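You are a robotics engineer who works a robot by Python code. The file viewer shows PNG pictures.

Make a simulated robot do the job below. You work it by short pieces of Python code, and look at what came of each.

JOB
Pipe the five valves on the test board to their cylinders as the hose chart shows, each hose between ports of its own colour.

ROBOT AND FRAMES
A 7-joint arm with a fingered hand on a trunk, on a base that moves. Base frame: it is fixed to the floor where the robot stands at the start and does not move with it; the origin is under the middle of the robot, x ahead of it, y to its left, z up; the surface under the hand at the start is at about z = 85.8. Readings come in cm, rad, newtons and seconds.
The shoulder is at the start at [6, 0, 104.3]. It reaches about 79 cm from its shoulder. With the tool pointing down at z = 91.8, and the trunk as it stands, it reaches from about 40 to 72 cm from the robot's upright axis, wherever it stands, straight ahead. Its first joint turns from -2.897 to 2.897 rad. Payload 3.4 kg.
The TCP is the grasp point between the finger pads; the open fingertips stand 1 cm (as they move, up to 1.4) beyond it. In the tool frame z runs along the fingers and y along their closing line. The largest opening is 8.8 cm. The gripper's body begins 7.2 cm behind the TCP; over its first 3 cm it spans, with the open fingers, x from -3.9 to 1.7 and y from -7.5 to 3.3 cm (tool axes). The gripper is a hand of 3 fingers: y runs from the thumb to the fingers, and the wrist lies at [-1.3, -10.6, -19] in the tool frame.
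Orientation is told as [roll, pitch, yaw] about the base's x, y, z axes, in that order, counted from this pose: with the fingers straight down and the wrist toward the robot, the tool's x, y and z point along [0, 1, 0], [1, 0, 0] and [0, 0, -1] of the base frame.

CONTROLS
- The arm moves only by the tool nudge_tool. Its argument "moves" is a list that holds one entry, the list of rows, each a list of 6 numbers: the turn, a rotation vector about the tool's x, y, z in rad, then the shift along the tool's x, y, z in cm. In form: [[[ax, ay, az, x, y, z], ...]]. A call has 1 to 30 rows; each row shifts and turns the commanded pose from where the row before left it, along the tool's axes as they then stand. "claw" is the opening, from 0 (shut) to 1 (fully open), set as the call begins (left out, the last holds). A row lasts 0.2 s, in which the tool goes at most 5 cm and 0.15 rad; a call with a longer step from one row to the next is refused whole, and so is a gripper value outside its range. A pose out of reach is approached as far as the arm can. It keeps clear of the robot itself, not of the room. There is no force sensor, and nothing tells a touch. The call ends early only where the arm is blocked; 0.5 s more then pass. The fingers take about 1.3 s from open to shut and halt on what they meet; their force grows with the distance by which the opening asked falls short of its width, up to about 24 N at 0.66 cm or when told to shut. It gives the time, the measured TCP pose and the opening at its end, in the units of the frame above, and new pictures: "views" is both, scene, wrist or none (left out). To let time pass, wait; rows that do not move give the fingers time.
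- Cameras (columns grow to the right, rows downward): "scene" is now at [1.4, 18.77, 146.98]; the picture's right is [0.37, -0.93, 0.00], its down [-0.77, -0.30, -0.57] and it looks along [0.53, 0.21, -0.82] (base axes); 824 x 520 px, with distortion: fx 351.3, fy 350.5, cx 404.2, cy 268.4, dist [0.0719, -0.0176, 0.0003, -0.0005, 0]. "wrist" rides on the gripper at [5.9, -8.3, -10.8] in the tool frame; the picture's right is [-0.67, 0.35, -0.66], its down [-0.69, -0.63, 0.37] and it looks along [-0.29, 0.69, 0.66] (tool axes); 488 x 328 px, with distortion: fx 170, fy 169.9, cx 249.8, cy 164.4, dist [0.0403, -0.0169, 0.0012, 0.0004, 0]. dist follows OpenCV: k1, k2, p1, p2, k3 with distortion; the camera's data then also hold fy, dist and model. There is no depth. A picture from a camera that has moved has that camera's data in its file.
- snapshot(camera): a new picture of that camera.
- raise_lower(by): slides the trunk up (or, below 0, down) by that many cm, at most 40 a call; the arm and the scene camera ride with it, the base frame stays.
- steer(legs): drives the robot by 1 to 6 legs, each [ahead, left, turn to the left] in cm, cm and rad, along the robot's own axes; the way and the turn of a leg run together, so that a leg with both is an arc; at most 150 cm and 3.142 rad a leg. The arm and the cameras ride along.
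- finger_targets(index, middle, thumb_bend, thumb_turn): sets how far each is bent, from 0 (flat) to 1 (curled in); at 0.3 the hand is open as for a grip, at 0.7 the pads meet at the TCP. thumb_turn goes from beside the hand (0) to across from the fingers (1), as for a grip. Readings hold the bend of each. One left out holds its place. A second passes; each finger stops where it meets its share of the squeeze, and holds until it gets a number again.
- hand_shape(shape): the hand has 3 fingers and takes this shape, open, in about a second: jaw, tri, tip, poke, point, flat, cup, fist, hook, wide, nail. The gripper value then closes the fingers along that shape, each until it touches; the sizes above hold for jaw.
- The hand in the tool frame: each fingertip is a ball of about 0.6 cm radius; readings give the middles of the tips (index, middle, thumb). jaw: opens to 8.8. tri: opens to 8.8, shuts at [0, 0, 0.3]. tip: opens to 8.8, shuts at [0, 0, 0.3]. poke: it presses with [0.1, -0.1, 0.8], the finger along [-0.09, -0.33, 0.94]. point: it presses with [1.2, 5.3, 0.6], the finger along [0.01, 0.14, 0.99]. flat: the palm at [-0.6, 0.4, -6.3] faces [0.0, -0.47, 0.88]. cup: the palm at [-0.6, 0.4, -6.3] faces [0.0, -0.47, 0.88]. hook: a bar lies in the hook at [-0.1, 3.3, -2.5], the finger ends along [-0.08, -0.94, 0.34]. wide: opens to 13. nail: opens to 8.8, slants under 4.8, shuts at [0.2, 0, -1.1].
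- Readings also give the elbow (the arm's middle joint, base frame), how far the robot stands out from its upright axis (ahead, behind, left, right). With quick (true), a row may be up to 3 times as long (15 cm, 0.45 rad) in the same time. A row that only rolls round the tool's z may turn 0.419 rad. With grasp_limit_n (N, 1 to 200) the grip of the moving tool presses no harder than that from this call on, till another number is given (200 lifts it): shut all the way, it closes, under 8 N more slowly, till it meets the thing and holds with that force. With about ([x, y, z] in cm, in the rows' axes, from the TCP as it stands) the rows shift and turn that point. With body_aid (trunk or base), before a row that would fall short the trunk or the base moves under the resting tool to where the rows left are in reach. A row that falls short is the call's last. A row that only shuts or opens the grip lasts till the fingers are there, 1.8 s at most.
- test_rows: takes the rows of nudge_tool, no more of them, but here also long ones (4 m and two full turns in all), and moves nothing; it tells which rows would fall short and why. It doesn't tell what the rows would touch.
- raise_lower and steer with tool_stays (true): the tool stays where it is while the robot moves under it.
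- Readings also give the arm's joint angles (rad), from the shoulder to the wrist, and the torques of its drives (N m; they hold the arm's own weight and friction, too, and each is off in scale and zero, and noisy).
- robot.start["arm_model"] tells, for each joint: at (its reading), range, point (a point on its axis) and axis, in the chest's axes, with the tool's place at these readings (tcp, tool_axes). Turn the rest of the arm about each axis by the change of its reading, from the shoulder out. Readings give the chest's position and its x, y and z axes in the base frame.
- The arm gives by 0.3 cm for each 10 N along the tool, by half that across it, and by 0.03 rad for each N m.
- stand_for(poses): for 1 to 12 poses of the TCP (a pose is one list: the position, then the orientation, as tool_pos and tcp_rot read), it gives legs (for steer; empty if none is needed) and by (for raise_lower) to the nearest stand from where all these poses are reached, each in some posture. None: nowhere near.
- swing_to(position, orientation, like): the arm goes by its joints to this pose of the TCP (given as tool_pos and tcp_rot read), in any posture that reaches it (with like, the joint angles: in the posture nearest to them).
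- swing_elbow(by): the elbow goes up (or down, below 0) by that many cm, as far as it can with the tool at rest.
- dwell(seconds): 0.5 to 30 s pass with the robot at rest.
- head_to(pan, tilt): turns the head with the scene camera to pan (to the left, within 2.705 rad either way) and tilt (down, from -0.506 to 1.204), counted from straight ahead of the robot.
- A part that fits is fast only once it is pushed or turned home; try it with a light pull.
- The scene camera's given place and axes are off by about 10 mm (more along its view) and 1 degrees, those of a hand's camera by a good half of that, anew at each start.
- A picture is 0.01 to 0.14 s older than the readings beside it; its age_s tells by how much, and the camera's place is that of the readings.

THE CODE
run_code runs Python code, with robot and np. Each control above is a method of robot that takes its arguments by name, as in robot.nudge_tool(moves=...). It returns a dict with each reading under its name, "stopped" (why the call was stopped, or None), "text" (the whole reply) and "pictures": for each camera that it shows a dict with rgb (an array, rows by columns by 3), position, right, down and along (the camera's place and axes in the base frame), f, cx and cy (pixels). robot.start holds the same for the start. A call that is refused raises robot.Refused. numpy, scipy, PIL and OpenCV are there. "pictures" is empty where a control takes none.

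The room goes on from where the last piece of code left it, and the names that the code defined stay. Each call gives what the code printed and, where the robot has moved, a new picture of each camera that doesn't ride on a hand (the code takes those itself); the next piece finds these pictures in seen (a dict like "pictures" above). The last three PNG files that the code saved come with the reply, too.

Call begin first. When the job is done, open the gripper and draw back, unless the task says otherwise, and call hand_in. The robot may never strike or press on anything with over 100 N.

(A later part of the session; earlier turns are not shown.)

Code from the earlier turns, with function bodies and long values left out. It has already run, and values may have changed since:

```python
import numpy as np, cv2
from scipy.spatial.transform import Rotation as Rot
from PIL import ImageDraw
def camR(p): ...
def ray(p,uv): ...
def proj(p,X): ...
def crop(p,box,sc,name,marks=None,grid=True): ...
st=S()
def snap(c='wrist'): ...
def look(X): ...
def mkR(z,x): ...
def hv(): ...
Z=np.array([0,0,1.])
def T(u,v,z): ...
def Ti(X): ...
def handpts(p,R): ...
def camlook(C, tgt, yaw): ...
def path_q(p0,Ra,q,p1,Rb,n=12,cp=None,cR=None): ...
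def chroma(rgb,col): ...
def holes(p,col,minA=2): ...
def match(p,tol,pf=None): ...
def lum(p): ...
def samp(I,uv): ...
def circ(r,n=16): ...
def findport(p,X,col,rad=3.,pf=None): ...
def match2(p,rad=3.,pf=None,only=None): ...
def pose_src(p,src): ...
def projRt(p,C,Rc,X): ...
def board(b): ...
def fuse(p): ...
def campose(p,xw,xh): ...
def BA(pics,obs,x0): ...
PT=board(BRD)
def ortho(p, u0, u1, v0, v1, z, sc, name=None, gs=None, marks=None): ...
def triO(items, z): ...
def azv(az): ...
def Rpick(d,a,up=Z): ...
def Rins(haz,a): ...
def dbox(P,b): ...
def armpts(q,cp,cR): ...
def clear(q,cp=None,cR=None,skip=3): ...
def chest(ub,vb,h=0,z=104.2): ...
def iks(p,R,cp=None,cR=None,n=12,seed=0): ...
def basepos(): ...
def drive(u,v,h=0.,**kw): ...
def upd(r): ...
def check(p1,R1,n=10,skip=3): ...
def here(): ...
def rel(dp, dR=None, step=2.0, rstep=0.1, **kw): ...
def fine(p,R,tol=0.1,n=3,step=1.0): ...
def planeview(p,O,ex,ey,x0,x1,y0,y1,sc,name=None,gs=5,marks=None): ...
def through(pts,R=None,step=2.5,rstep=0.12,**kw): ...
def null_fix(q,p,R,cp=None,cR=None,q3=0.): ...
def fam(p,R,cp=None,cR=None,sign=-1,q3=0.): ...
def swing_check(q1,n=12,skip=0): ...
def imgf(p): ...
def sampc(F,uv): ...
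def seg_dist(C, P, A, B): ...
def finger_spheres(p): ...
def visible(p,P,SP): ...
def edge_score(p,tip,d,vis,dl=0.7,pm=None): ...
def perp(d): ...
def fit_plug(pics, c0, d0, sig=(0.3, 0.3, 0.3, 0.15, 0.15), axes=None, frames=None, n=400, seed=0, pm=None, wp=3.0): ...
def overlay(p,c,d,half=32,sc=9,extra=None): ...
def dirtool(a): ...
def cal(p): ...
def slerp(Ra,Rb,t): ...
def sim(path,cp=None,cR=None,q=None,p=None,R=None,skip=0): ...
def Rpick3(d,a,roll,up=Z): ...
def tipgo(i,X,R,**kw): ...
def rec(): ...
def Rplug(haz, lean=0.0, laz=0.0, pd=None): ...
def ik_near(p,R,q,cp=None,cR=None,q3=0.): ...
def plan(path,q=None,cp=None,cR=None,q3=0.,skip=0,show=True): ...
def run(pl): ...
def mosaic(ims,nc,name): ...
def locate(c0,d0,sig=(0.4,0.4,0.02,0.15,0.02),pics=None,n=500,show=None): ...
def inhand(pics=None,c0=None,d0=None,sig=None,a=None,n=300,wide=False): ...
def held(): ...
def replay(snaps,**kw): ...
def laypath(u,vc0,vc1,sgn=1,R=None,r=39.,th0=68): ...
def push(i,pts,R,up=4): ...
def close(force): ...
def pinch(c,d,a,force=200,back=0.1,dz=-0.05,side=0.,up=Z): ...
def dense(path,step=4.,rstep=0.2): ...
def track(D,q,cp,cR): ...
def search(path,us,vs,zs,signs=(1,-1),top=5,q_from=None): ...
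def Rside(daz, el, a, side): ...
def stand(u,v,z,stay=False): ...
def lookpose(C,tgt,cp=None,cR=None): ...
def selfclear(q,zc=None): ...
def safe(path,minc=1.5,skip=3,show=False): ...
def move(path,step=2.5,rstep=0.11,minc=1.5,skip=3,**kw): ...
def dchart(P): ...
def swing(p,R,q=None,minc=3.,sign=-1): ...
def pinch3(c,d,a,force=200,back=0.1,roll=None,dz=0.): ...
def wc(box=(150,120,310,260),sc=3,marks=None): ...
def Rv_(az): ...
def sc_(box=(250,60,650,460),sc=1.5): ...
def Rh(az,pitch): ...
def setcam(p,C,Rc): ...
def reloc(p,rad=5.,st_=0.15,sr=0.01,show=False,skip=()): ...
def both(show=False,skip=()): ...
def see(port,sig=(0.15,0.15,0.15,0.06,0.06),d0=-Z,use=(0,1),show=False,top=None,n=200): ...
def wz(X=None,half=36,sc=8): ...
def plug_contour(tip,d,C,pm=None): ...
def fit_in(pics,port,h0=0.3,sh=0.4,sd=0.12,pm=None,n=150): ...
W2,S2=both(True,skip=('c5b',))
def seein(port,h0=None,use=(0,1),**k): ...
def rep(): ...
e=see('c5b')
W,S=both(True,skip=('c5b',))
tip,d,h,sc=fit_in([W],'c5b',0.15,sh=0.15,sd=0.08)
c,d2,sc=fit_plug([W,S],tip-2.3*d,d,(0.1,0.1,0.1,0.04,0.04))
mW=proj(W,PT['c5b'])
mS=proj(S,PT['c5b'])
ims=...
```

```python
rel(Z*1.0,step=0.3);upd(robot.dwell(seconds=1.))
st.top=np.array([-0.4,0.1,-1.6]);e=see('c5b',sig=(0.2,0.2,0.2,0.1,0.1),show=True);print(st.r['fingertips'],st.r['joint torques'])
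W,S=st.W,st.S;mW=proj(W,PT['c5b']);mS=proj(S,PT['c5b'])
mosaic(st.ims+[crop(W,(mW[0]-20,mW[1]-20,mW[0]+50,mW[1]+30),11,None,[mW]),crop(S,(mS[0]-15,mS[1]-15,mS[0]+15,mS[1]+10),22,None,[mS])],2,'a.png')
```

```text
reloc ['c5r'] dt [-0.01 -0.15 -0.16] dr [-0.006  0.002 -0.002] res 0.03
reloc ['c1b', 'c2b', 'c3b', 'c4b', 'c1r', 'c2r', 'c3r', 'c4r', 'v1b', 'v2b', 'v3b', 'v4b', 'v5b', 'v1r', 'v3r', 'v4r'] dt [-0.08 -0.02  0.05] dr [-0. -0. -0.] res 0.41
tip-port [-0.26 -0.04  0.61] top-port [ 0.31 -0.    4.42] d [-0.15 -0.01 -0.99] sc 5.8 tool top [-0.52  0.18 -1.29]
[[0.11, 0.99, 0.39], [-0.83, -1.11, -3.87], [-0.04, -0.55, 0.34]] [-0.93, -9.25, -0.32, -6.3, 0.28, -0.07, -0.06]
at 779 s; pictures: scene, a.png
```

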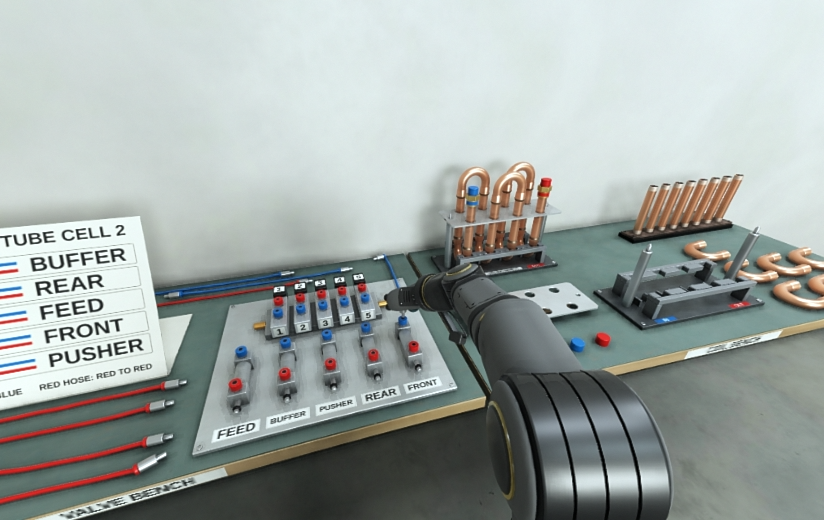

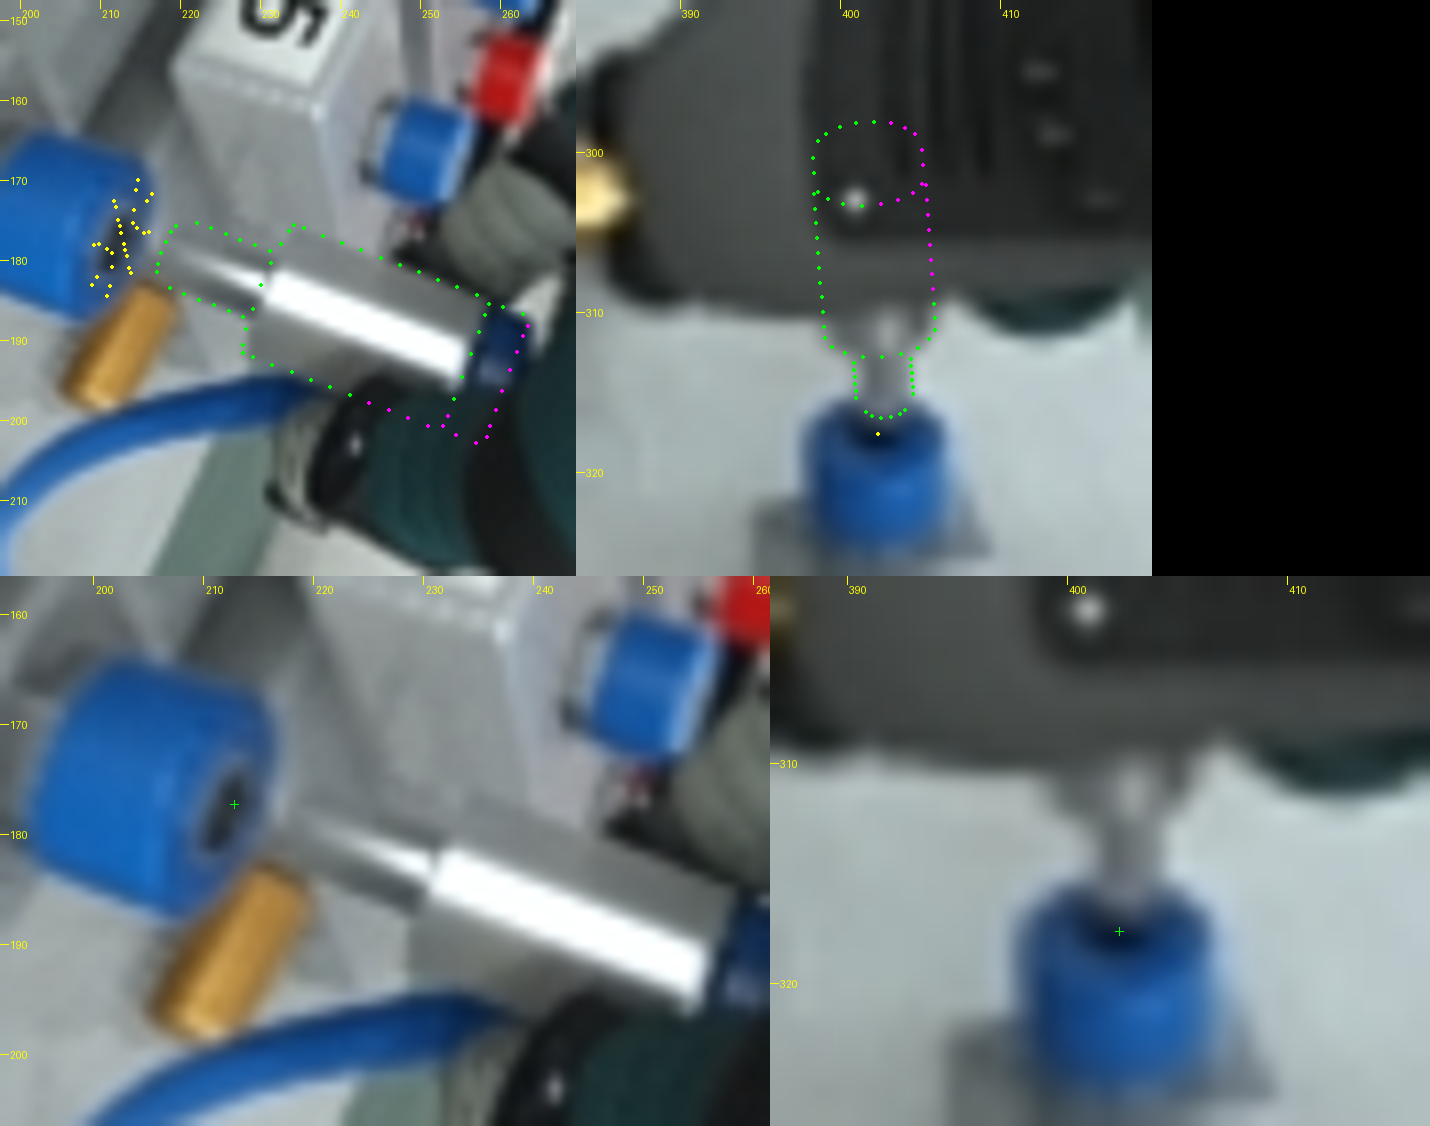

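```python
PC=dict(r=1.0,h=1.45,ch=0.12)
def collar_contour(X,C,pc=None):
    m=pc or PC;v=C-X;vp=v*[1,1,0];D=np.linalg.norm(vp);e1=vp/D;e2=np.cross(Z,e1);P=[];N=[];K=[];r=m['r']
    for sg in (1,-1):
        nn=e1*r/D+sg*e2*np.sqrt(max(0,1-(r/D)**2));s_=np.linspace(0.2,m['h']-0.15,8)[:,None];P.append(X-Z*s_+r*nn);N.append(np.tile(nn,(8,1)));K+=[0]*8
    for z,rr,a0,a1,k in [(-m['ch']*0.3,r-m['ch']*0.3,105,255,1),(-m['h'],r,-70,70,2)]:
        a=np.radians(np.linspace(a0,a1,12))[:,None];rad=np.cos(a)*e1+np.sin(a)*e2;P.append(X+Z*z+rr*rad)
        n=np.cross(-np.sin(a)*e1+np.cos(a)*e2,C-P[-1]);n*=np.sign((n*(rad*0.3+Z*(1 if k==1 else -1))).sum(1))[:,None];N.append(n);K+=[k]*12
    N=np.vstack(N);return np.vstack(P),N/np.linalg.norm(N,axis=1)[:,None],np.array(K)
def fitcollar(p,port,rad=3.,pc=None,X=None):
    X=PT[port] if X is None else X;P,N,K=collar_contour(X,p['position'],pc);uv=proj(p,np.vstack([P,P+0.01*N]));n=len(P);nn=uv[n:]-uv[:n];nn/=np.linalg.norm(nn,axis=1)[:,None];uv=uv[:n]
    key='ch'+port[-1]
    if key not in p:
        f=p['rgb'].astype(np.float32);p[key]=(f[...,2]-f[...,0]) if port[-1]=='b' else (f[...,0]-f[...,1])
    ch=p[key];c=np.zeros(2)
    for R_,stp in [(rad,0.5),(0.6,0.06)]:
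        g=np.arange(-R_,R_+1e-6,stp);G=c+np.stack(np.meshgrid(g,g),-1).reshape(-1,2)
        a=samp(ch,G[:,None]+uv-0.9*nn);b=samp(ch,G[:,None]+uv+0.9*nn);sc=np.sqrt(np.clip(a-b,0,None)+1).mean(1);j=sc.argmax();c=G[j]
    return c,sc[j]
for nm,p in (('W',W2),('S',S2)):
    for k in p['m']:
        if nm=='S' and k[0]=='v' and k[1]!='3': continue
        o=[]
        for r in (0.9,0.95,1.0,1.05):
            for h in (1.2,1.3,1.4,1.5,1.6,1.7):
                c,sc=fitcollar(p,k,2,dict(r=r,h=h,ch=0.12));o.append((round(sc,2),r,h,(c+proj(p,PT[k])-p['m'][k]).round(2).tolist()))
        print(nm,k,max(o))
```

```text
W c4b (np.float32(7.77), 0.9, 1.2, [0.63, 0.22])
W c4r (np.float32(8.48), 0.9, 1.2, [0.39, -0.22])
W c5r (np.float32(8.88), 0.95, 1.2, [0.64, 0.07])
S c1b (np.float32(7.76), 0.9, 1.2, [-0.03, -0.43])
S c2b (np.float32(7.49), 0.9, 1.2, [-0.06, -0.5])
S c3b (np.float32(7.72), 0.9, 1.2, [0.04, -0.54])
S c4b (np.float32(7.53), 0.95, 1.2, [0.29, -0.52])
S c1r (np.float32(8.81), 0.9, 1.2, [-0.13, -0.08])
S c2r (np.float32(8.49), 0.95, 1.2, [-0.05, -0.36])
S c3r (np.float32(8.39), 0.9, 1.2, [-0.02, -0.46])
S c4r (np.float32(8.15), 0.95, 1.2, [-0.07, -0.07])
S c5r (np.float32(8.71), 0.95, 1.2, [-0.09, -0.01])
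S v3b (np.float32(7.72), 0.95, 1.2, [0.09, -0.43])
S v3r (np.float32(8.24), 0.95, 1.2, [-0.21, -0.21])
at 779 s; pictures: none, as the robot has not moved
```

```python
def ovc(p,port,c,pc=None,half=16,sc=16):
    P,N,K=collar_contour(PT[port],p['position'],pc);uv=proj(p,P)+c;m=uv.mean(0);x0,y0=int(m[0]-half),int(m[1]-half)
    im=crop(p,(x0,y0,x0+2*half,y0+2*half),sc,None,[proj(p,PT[port])+c]);dr=ImageDraw.Draw(im)
    for a,b in uv:
        a,b=(a-x0+.5)*sc,(b-y0+.5)*sc;dr.ellipse([a-1.5,b-1.5,a+1.5,b+1.5],fill=(0,255,0))
    return im
ims=[];Wr=reloc(W if 'm' not in W else W2)
for nm,p,k in (('W',W2,'c4b'),('W',W2,'c5r'),('W',W2,'c4r'),('W',st.W,'c5b'),('W',st.W,'c5r')):
    o=[]
    for r in (0.85,0.9,0.95,1.0):
        for h in (0.9,1.0,1.1,1.2,1.3):
            c,sc=fitcollar(p,k,2,dict(r=r,h=h,ch=0.12));o.append((round(float(sc),2),r,h,c.round(2).tolist()))
    b=max(o);print(nm,k,b);ims.append(ovc(p,k,np.array(b[3]),dict(r=b[1],h=b[2],ch=0.12)))
mosaic(ims,3,'a.png')
```

```text
W c4b (7.77, 0.9, 1.2, [0.62, 0.18])
W c5r (9.05, 0.95, 1.1, [-0.0, 0.06])
W c4r (8.48, 0.9, 1.2, [0.44, -0.12])
W c5b (7.86, 0.9, 1.2, [-0.32, 0.82])
W c5r (8.73, 0.9, 1.2, [1.06, -0.0])
at 779 s; pictures: a.png
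```

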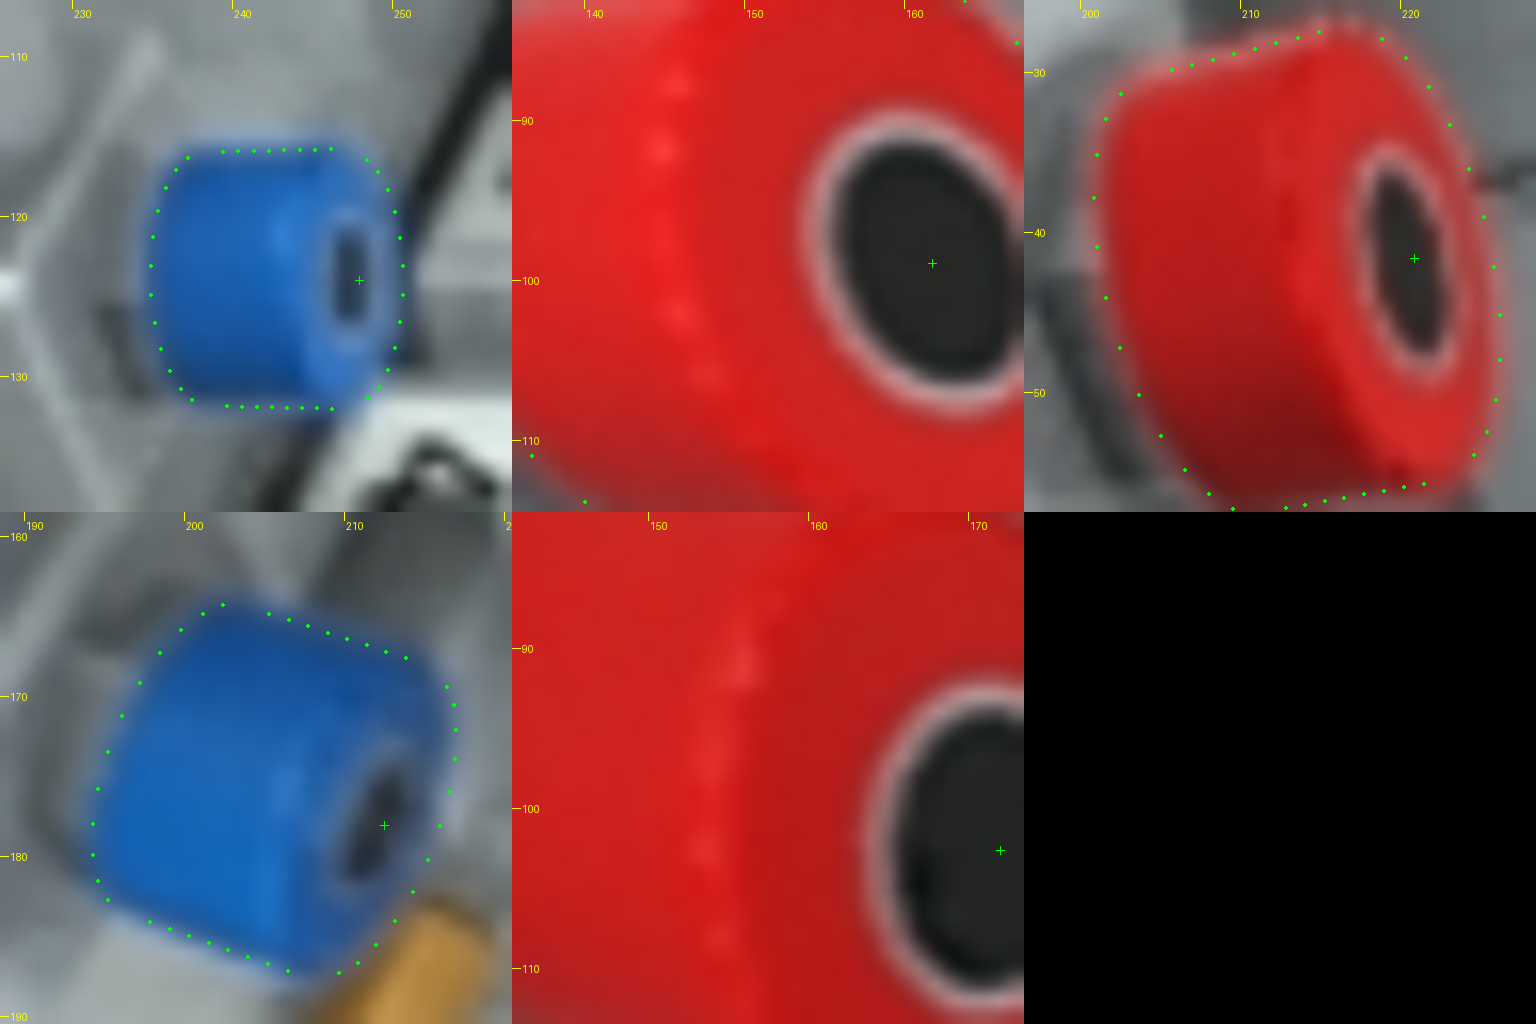

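```python
PC=dict(r=0.93,h=1.2,ch=0.12)
def tie(p,port,rad=2.5,show=False):
    c,sc=fitcollar(p,port,rad,X=PT[port]+Z*0.04)
    if show: print('tie',c.round(2),round(float(sc),1))
    if sc<5: print('weak tie',sc);return p
    m=proj(p,PT[port]);_,a=ray(p,m+c);_,b=ray(p,m);r=np.cross(a,b)
    return setcam(p,p['position'],Rot.from_rotvec(r).as_matrix()@camR(p))
_fs=finger_spheres
def finger_spheres(p):
    L=_fs(p)
    if p['rgb'].shape[1]>600:
        tp,tR=st.fp,st.fR;H=np.array([[0.3,3.2,-5.0,1.3],[-1.1,3.2,-5.0,1.3],[0.2,1.5,-6.5,1.6],[-1.2,1.5,-6.5,1.6],[0,0,-7.5,1.7],[-1.3,0,-7.5,1.7],[-0.5,-1.5,-8.5,2.3],[-1,-4,-10.3,2.7],[-1.3,-6.4,-13.4,4.0],[-1.3,-10.6,-19,4.6],[6.3,-9.2,-11.7,1.9]])
        H[:,:3]=tp+H[:,:3]@tR.T;L=np.vstack([L,H])
    return L
def both(show=False,skip=(),port=None):
    here();st.W=reloc(st.wp,show=show,skip=skip);st.sp=cal(snap('scene'));st.S=reloc(st.sp,2.,0.1,0.003,show=show,skip=skip)
    if port: st.W=tie(st.W,port,show=show)
    return st.W,st.S
def see(port,sig=(0.15,0.15,0.15,0.06,0.06),d0=-Z,use=(0,1),show=False,top=None,n=200):
    W,S=both(show,skip=(port,),port=port);top=st.fp+st.fR@st.top if top is None else top
    c,d,sc=fit_plug([[W,S][i] for i in use],top+d0*1.57,d0,sig,n=n,wp=1.);tip=c+2.3*d
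    st.c,st.d=c,d;st.top=st.fR.T@(c-1.57*d-st.fp)
    print('tip-port',Ti(tip-PT[port]).round(2),'top-port',Ti(c-1.57*d-PT[port]).round(2),'d',Ti(d).round(2),'sc %.1f'%sc,'tool top',st.top.round(2))
    st.ims=[overlay(W,c,d,36,8,[PT[port]]),overlay(S,c,d,16,18,[PT[port]])];return tip-PT[port]
ims=[]
e=see('c5b',d0=st.d,show=True);ims+=st.ims
rel(-e+Z*0.25,step=0.2);upd(robot.dwell(seconds=0.6));e=see('c5b',d0=st.d,show=True);ims+=st.ims
mosaic(ims,2,'a.png')
```

```text
reloc ['c5r'] dt [-0.01 -0.15 -0.16] dr [-0.006  0.002 -0.002] res 0.03
reloc ['c1b', 'c2b', 'c3b', 'c4b', 'c1r', 'c2r', 'c3r', 'c4r', 'v1b', 'v2b', 'v3b', 'v4b', 'v5b', 'v1r', 'v3r', 'v4r'] dt [-0.09 -0.03  0.05] dr [-0. -0. -0.] res 0.4
tie [-0.74  0.62] 8.0
tip-port [-0.33  0.01  0.66] top-port [0.28 0.02 4.48] d [-0.16 -0.   -0.99] sc 6.3 tool top [-0.54  0.19 -1.37]
reloc ['c5r'] dt [-0.05 -0.08 -0.15] dr [-0.005  0.003 -0.   ] res 0.02
reloc ['c1b', 'c2b', 'c3b', 'c4b', 'c1r', 'c2r', 'c3r', 'c4r', 'v1b', 'v2b', 'v3b', 'v4b', 'v5b', 'v1r', 'v3r', 'v4r'] dt [-0.08 -0.02  0.04] dr [-0. -0. -0.] res 0.39
tie [-0.94  0.32] 7.5
tip-port [0.05 0.03 0.26] top-port [0.57 0.02 4.09] d [-0.13  0.   -0.99] sc 6.3 tool top [-0.54  0.24 -1.47]
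at 780 s; pictures: scene, a.png
```

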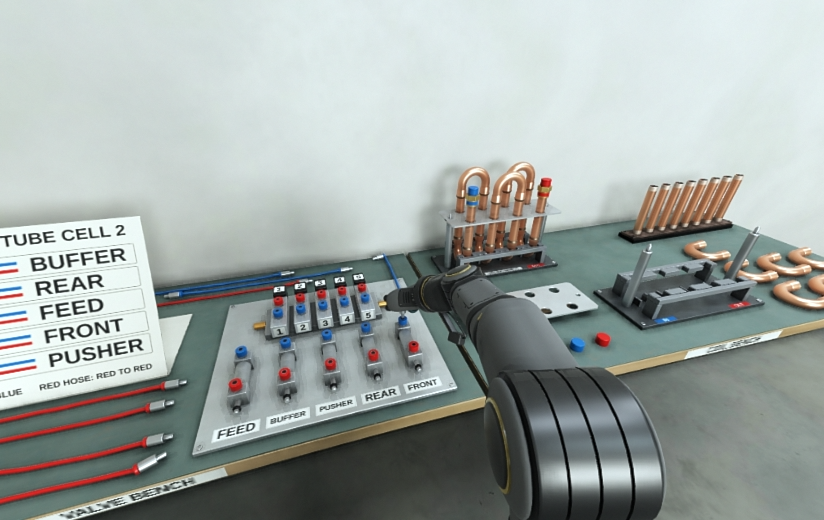

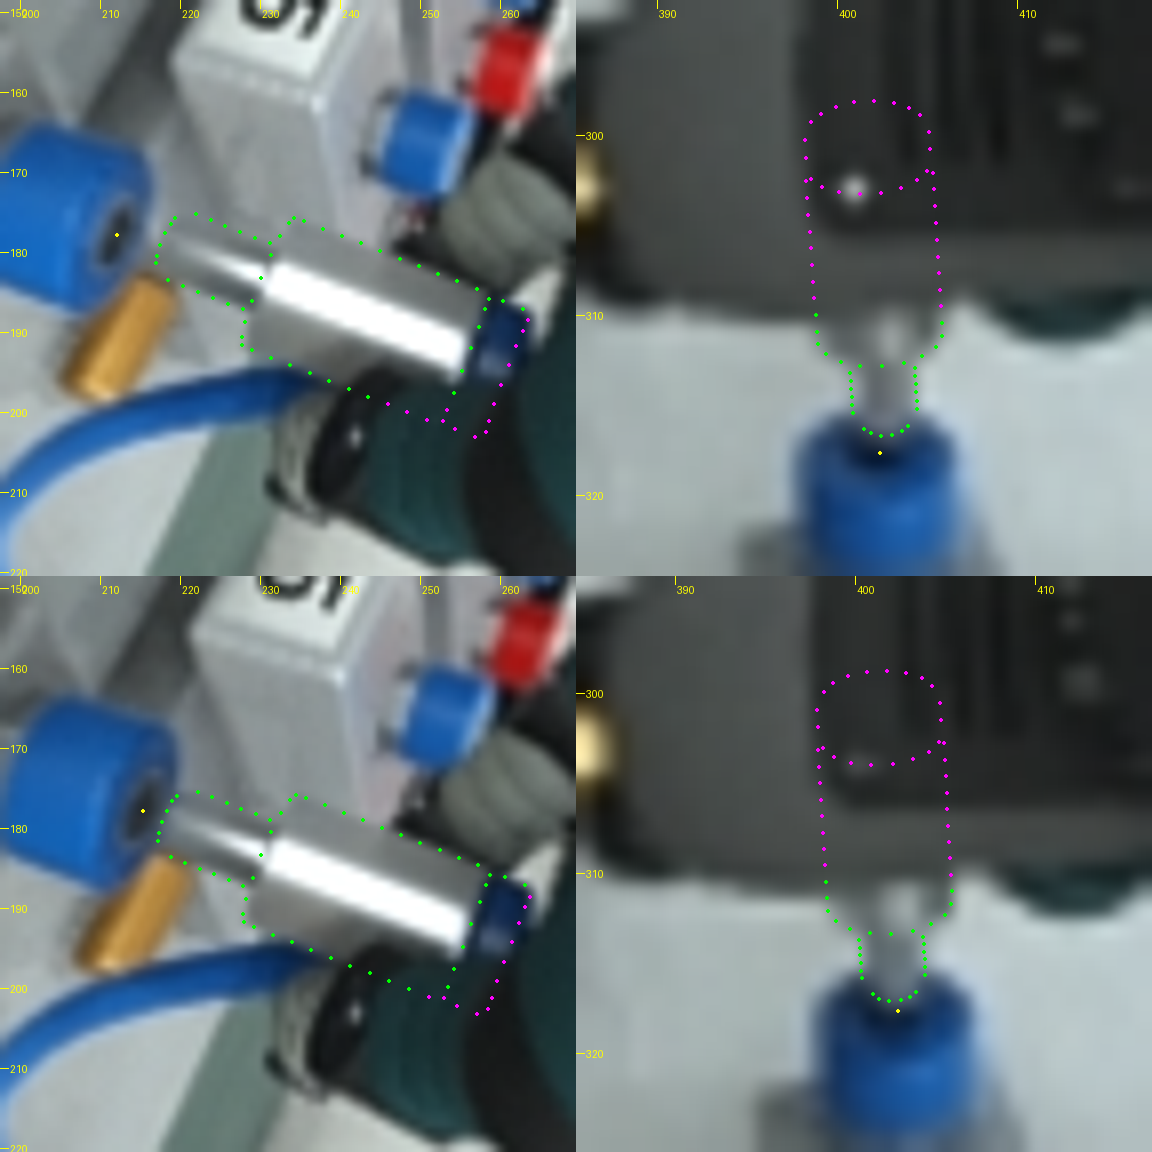

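```python
def about(X,rv,dp=np.zeros(3),**k):
    # rotate the commanded pose about world point X
    r=Rot.from_rotvec(rv).as_matrix();return rel(X+r@(st.fp-X)-st.fp+dp,rv,**k)
ims=[]
tip=st.c+2.3*st.d;rv=np.cross(st.d,-Z)*0.7
about(tip,rv,Z*0.15,step=0.2,rstep=0.03);upd(robot.dwell(seconds=0.6));e=see('c5b',d0=st.d*0.3-Z*0.7);ims+=st.ims
rel(-e+Z*0.15,step=0.2);upd(robot.dwell(seconds=0.6));e=see('c5b',d0=st.d);ims+=st.ims;print(st.r['joint torques'],Ti(st.wp['position']))
rel(-e*[0.7,0.7,1]-Z*0.4,step=0.15);e=see('c5b',d0=st.d);ims+=st.ims;print(st.r['joint torques'])
mosaic(ims,2,'a.png')
```

```text
tip-port [-0.04 -0.08  0.41] top-port [ 0.22 -0.06  4.27] d [-0.07 -0.   -1.  ] sc 6.4 tool top [-0.57  0.25 -1.57]
tip-port [0.06 0.11 0.15] top-port [0.21 0.08 4.01] d [-0.04  0.01 -1.  ] sc 5.8 tool top [-0.48  0.16 -1.48]
[-0.97, -9.11, -0.33, -6.24, 0.25, 0.09, -0.07] [ 30.744 -41.275  94.73 ]
tip-port [ 0.04  0.03 -0.24] top-port [-0.02 -0.17  3.62] d [ 0.02  0.05 -1.  ] sc 5.8 tool top [-0.5  -0.03 -1.65]
[-0.75, -7.52, -0.28, -5.07, 0.19, 0.05, -0.09]
at 785 s; pictures: scene, a.png
```

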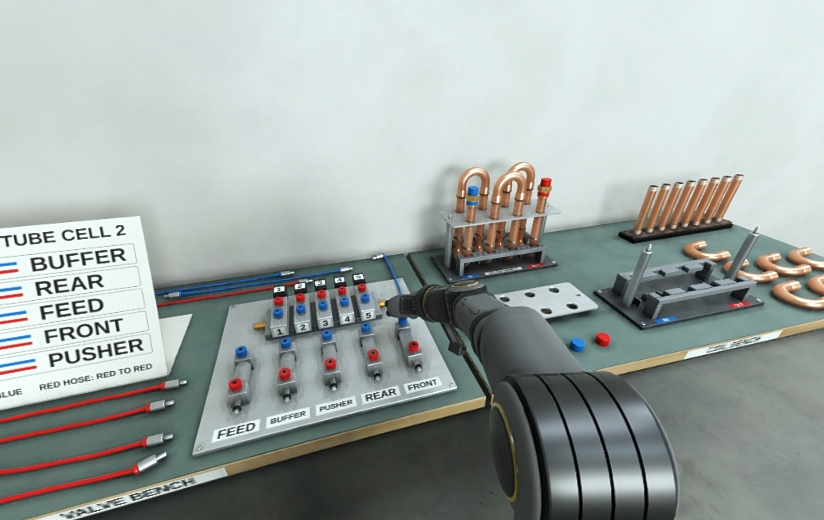

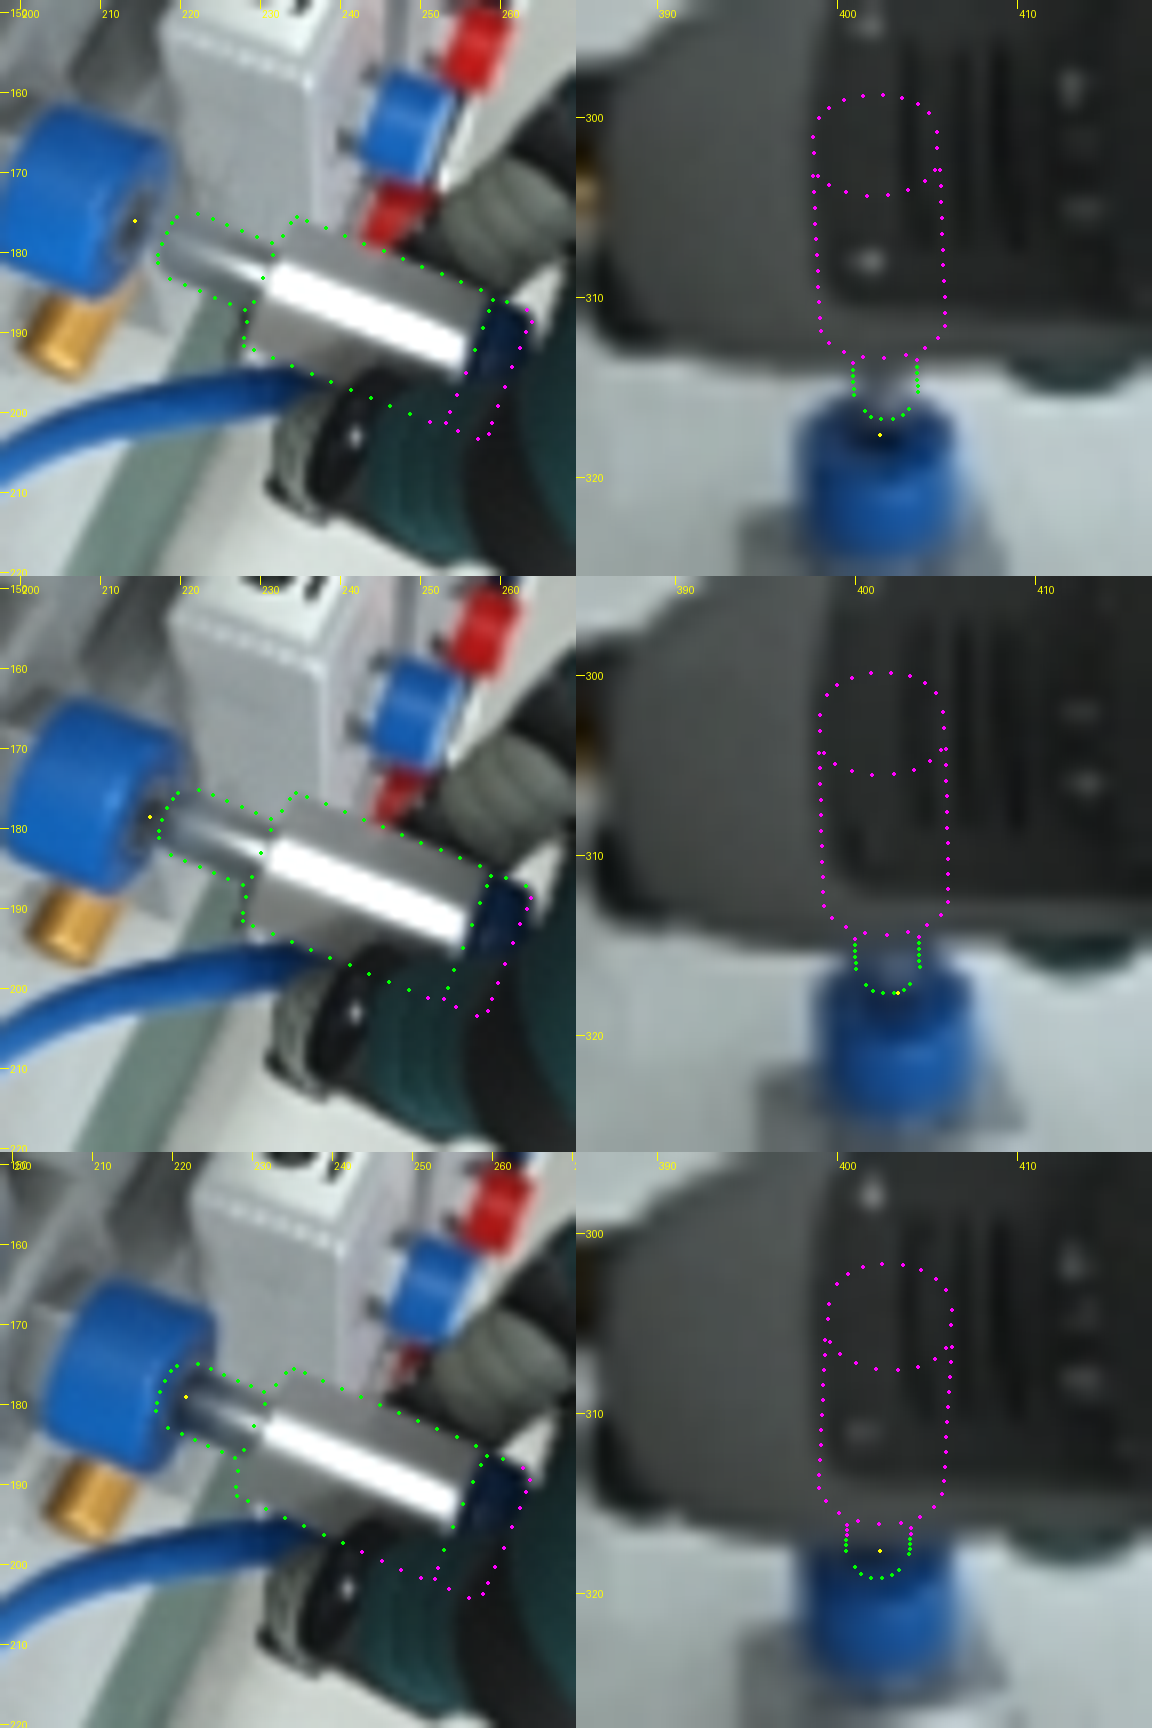

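```python
ims=[]
for i in range(6):
    rel(T(0.03,0,-0.25),step=0.15);rep();print('   ',st.r['joint torques'])
    if st.r['joint torques'][1]>5: break
mosaic(ims,3,'a.png')
```

```text
[ 45.02 -37.47  92.44] [0.66, 0.94, 0.7, 1.0] [[0.11, 0.99, 0.39], [-0.83, -1.11, -3.87], [-0.02, -0.55, 0.32]]
    [-0.82, -5.76, -0.26, -3.8, 0.01, -0.13, -0.05]
[ 45.14 -37.47  92.25] [0.66, 0.93, 0.7, 1.0] [[0.11, 0.99, 0.39], [-0.82, -1.1, -3.95], [-0.02, -0.55, 0.32]]
    [-0.55, -6.03, -0.37, -3.86, -0.01, -0.09, -0.06]
[ 45.12 -37.48  92.15] [0.66, 0.94, 0.7, 1.0] [[0.11, 0.99, 0.39], [-0.82, -1.1, -3.95], [-0.02, -0.55, 0.32]]
    [-0.37, -3.62, -0.42, -2.76, -0.21, -0.28, -0.05]
[ 44.96 -37.5   92.02] [0.66, 0.94, 0.7, 1.0] [[0.11, 0.99, 0.39], [-0.82, -1.1, -3.95], [-0.02, -0.55, 0.32]]
    [-0.32, -2.13, -0.68, -1.7, -0.39, -0.41, -0.03]
[ 45.06 -37.49  91.99] [0.66, 0.94, 0.7, 1.0] [[0.11, 0.99, 0.39], [-0.82, -1.1, -3.95], [-0.02, -0.55, 0.32]]
    [-0.29, -0.57, -0.66, -0.61, -0.55, -0.68, -0.02]
[ 45.04 -37.52  91.57] [0.66, 0.94, 0.7, 1.0] [[0.11, 0.99, 0.39], [-0.85, -1.18, -3.95], [-0.02, -0.55, 0.32]]
    [-0.36, -1.84, -0.64, -1.63, -0.36, -0.75, -0.04]
at 789 s; pictures: scene, a.png
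```

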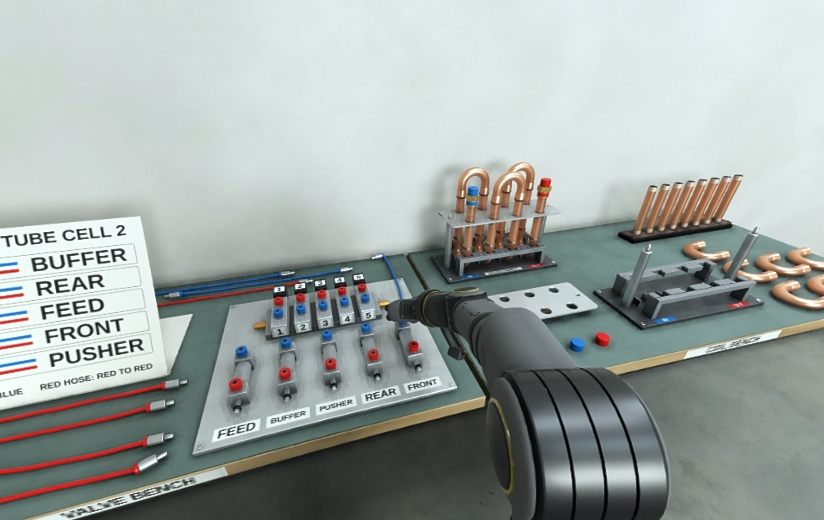

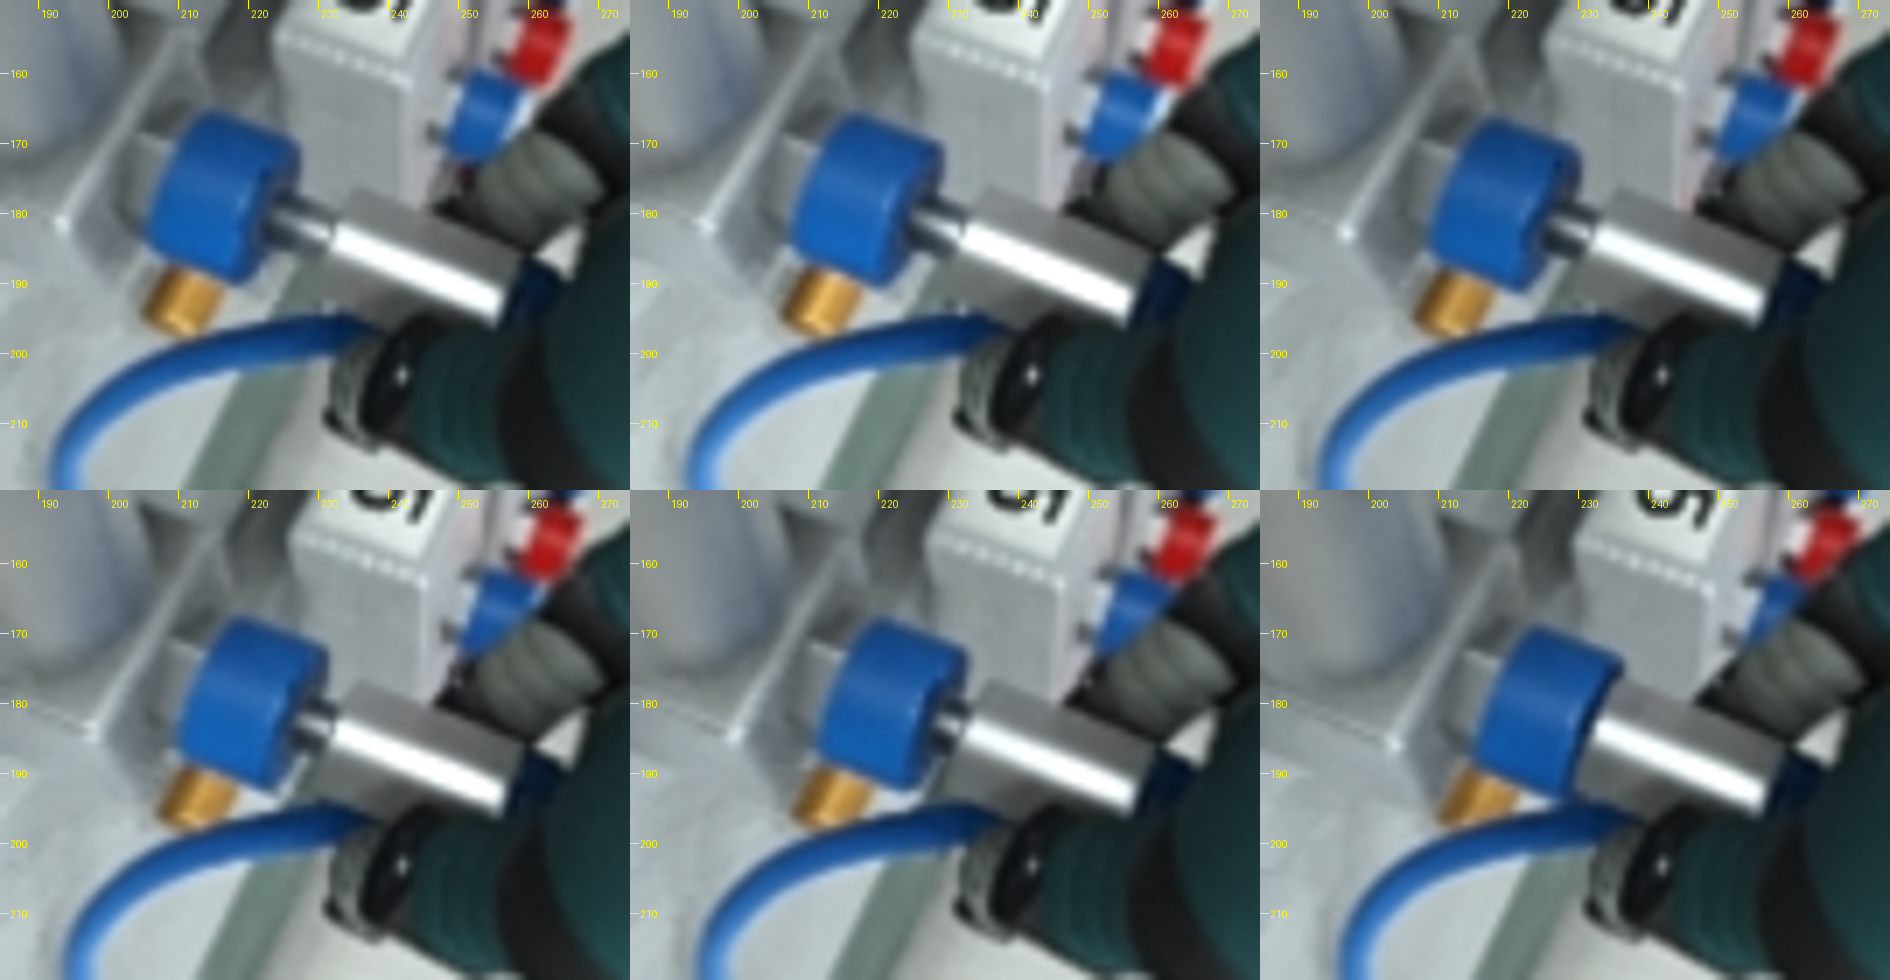

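```python
ims=[]
rel(T(0.03,0,-0.3),step=0.15);rep();print('   ',st.r['joint torques'])
for i in range(5):
    rel(T(-0.04,0,0.5),step=0.2);rep();print('   ',st.r['joint torques'])
mosaic(ims,3,'a.png')
```

```text
[ 45.06 -37.43  91.53] [0.66, 0.94, 0.7, 1.0] [[0.11, 0.99, 0.39], [-0.85, -1.18, -3.95], [-0.02, -0.55, 0.32]]
    [-0.47, 0.19, -0.71, 1.0, -0.7, -1.16, 0.01]
[ 45.06 -37.47  91.54] [0.66, 0.94, 0.7, 1.0] [[0.11, 0.99, 0.39], [-0.94, -1.21, -3.93], [-0.02, -0.55, 0.32]]
    [-0.66, -5.22, -0.57, -4.4, 0.01, -0.49, -0.08]
[ 45.13 -37.4   91.75] [0.66, 0.94, 0.7, 1.0] [[0.11, 0.99, 0.39], [-0.94, -1.21, -3.93], [-0.03, -0.67, 0.25]]
    [-1.21, -9.4, -0.25, -6.7, 0.24, 0.2, -0.04]
[ 45.21 -37.58  92.31] [0.66, 0.94, 0.7, 1.0] [[0.11, 0.99, 0.39], [-0.94, -1.21, -3.93], [-0.03, -0.67, 0.25]]
    [-1.38, -11.13, 0.12, -6.45, 0.41, 0.48, -0.1]
[ 45.3  -37.57  92.68] [0.66, 0.94, 0.7, 1.0] [[0.14, 0.81, 0.45], [-0.94, -1.21, -3.93], [-0.19, -0.63, 0.31]]
    [-1.67, -11.2, 0.27, -6.64, 0.25, 0.98, 0.0]
[ 45.26 -37.67  93.1 ] [0.66, 0.94, 0.7, 1.0] [[0.14, 0.81, 0.45], [-0.94, -1.21, -3.93], [-0.19, -0.63, 0.31]]
    [-1.81, -10.91, 0.37, -6.04, 0.18, 1.23, 0.05]
at 795 s; pictures: scene, a.png
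```

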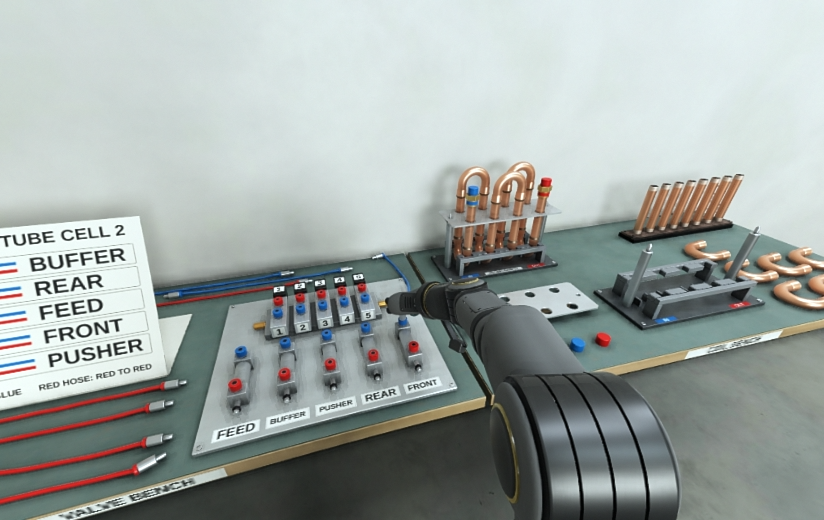

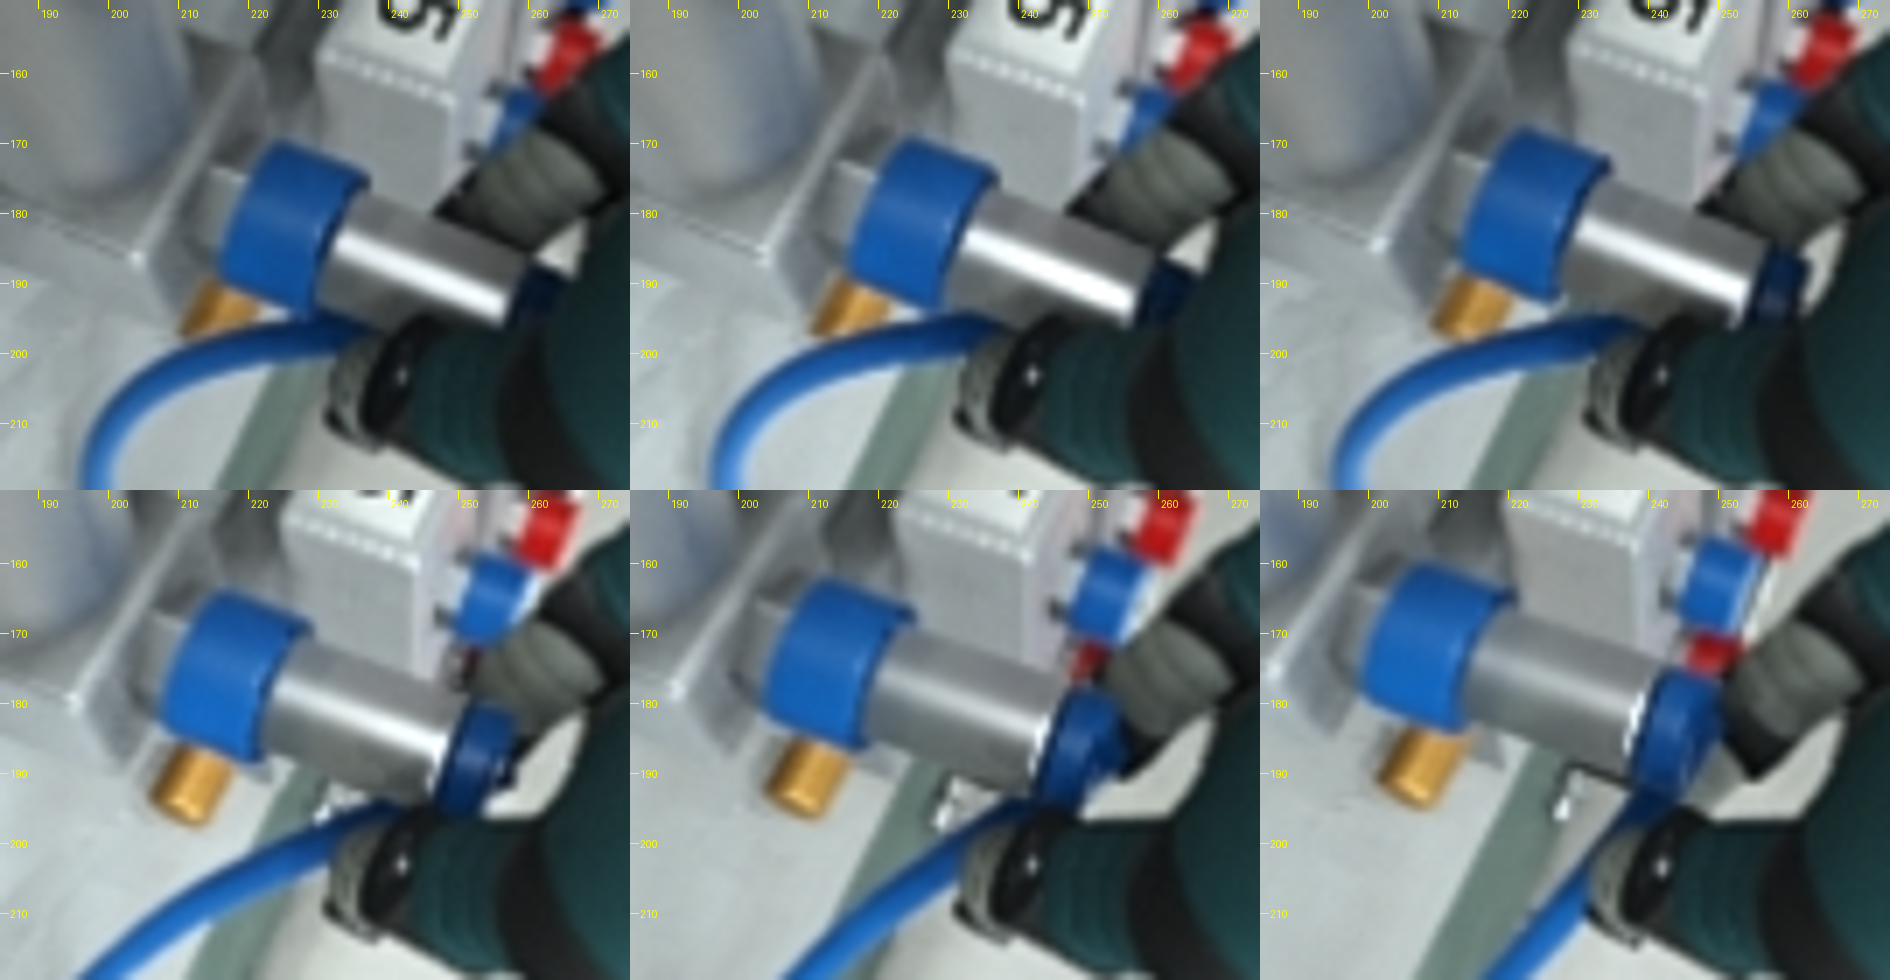

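```python
ims=[]
for dp in (T(-0.15,0.1,0.6),T(-0.4,0.15,0.5),T(-0.3,0.1,0.35),T(0,0,0.25),T(0,0,0.2)):
    rel(dp,step=0.2);rep();print('   ',st.r['joint torques'])
    if st.r['joint torques'][1]<-15: break
mosaic(ims,3,'a.png')
```

```text
[ 45.1  -37.5   93.97] [0.66, 0.94, 0.7, 1.0] [[0.14, 0.81, 0.45], [-0.94, -1.21, -3.93], [-0.19, -0.56, 0.29]]
    [-2.0, -9.09, 0.48, -4.55, -0.01, 1.25, 0.1]
[ 44.51 -37.26  94.47] [0.7, 0.94, 0.7, 1.0] [[0.06, 0.45, 0.26], [-0.94, -1.21, -3.93], [0.04, -0.39, 0.19]]
    [-1.13, -8.98, -0.26, -5.92, 0.2, 0.01, -0.04]
[ 44.26 -37.13  94.79] [0.7, 0.94, 0.7, 1.0] [[0.06, 0.45, 0.26], [-0.94, -1.21, -3.93], [0.04, -0.39, 0.19]]
    [-1.03, -8.87, -0.25, -5.96, 0.21, 0.02, -0.05]
[ 44.24 -37.15  94.94] [0.7, 0.94, 0.7, 1.0] [[0.06, 0.45, 0.26], [-0.94, -1.21, -3.93], [0.04, -0.39, 0.19]]
    [-1.31, -8.82, -0.13, -6.0, 0.2, -0.07, -0.05]
[ 44.31 -37.02  95.15] [0.7, 0.94, 0.7, 1.0] [[0.06, 0.45, 0.26], [-0.94, -1.21, -3.93], [0.04, -0.39, 0.19]]
    [-1.1, -7.93, -0.38, -6.52, 0.22, 0.1, -0.06]
at 800 s; pictures: scene, a.png
```

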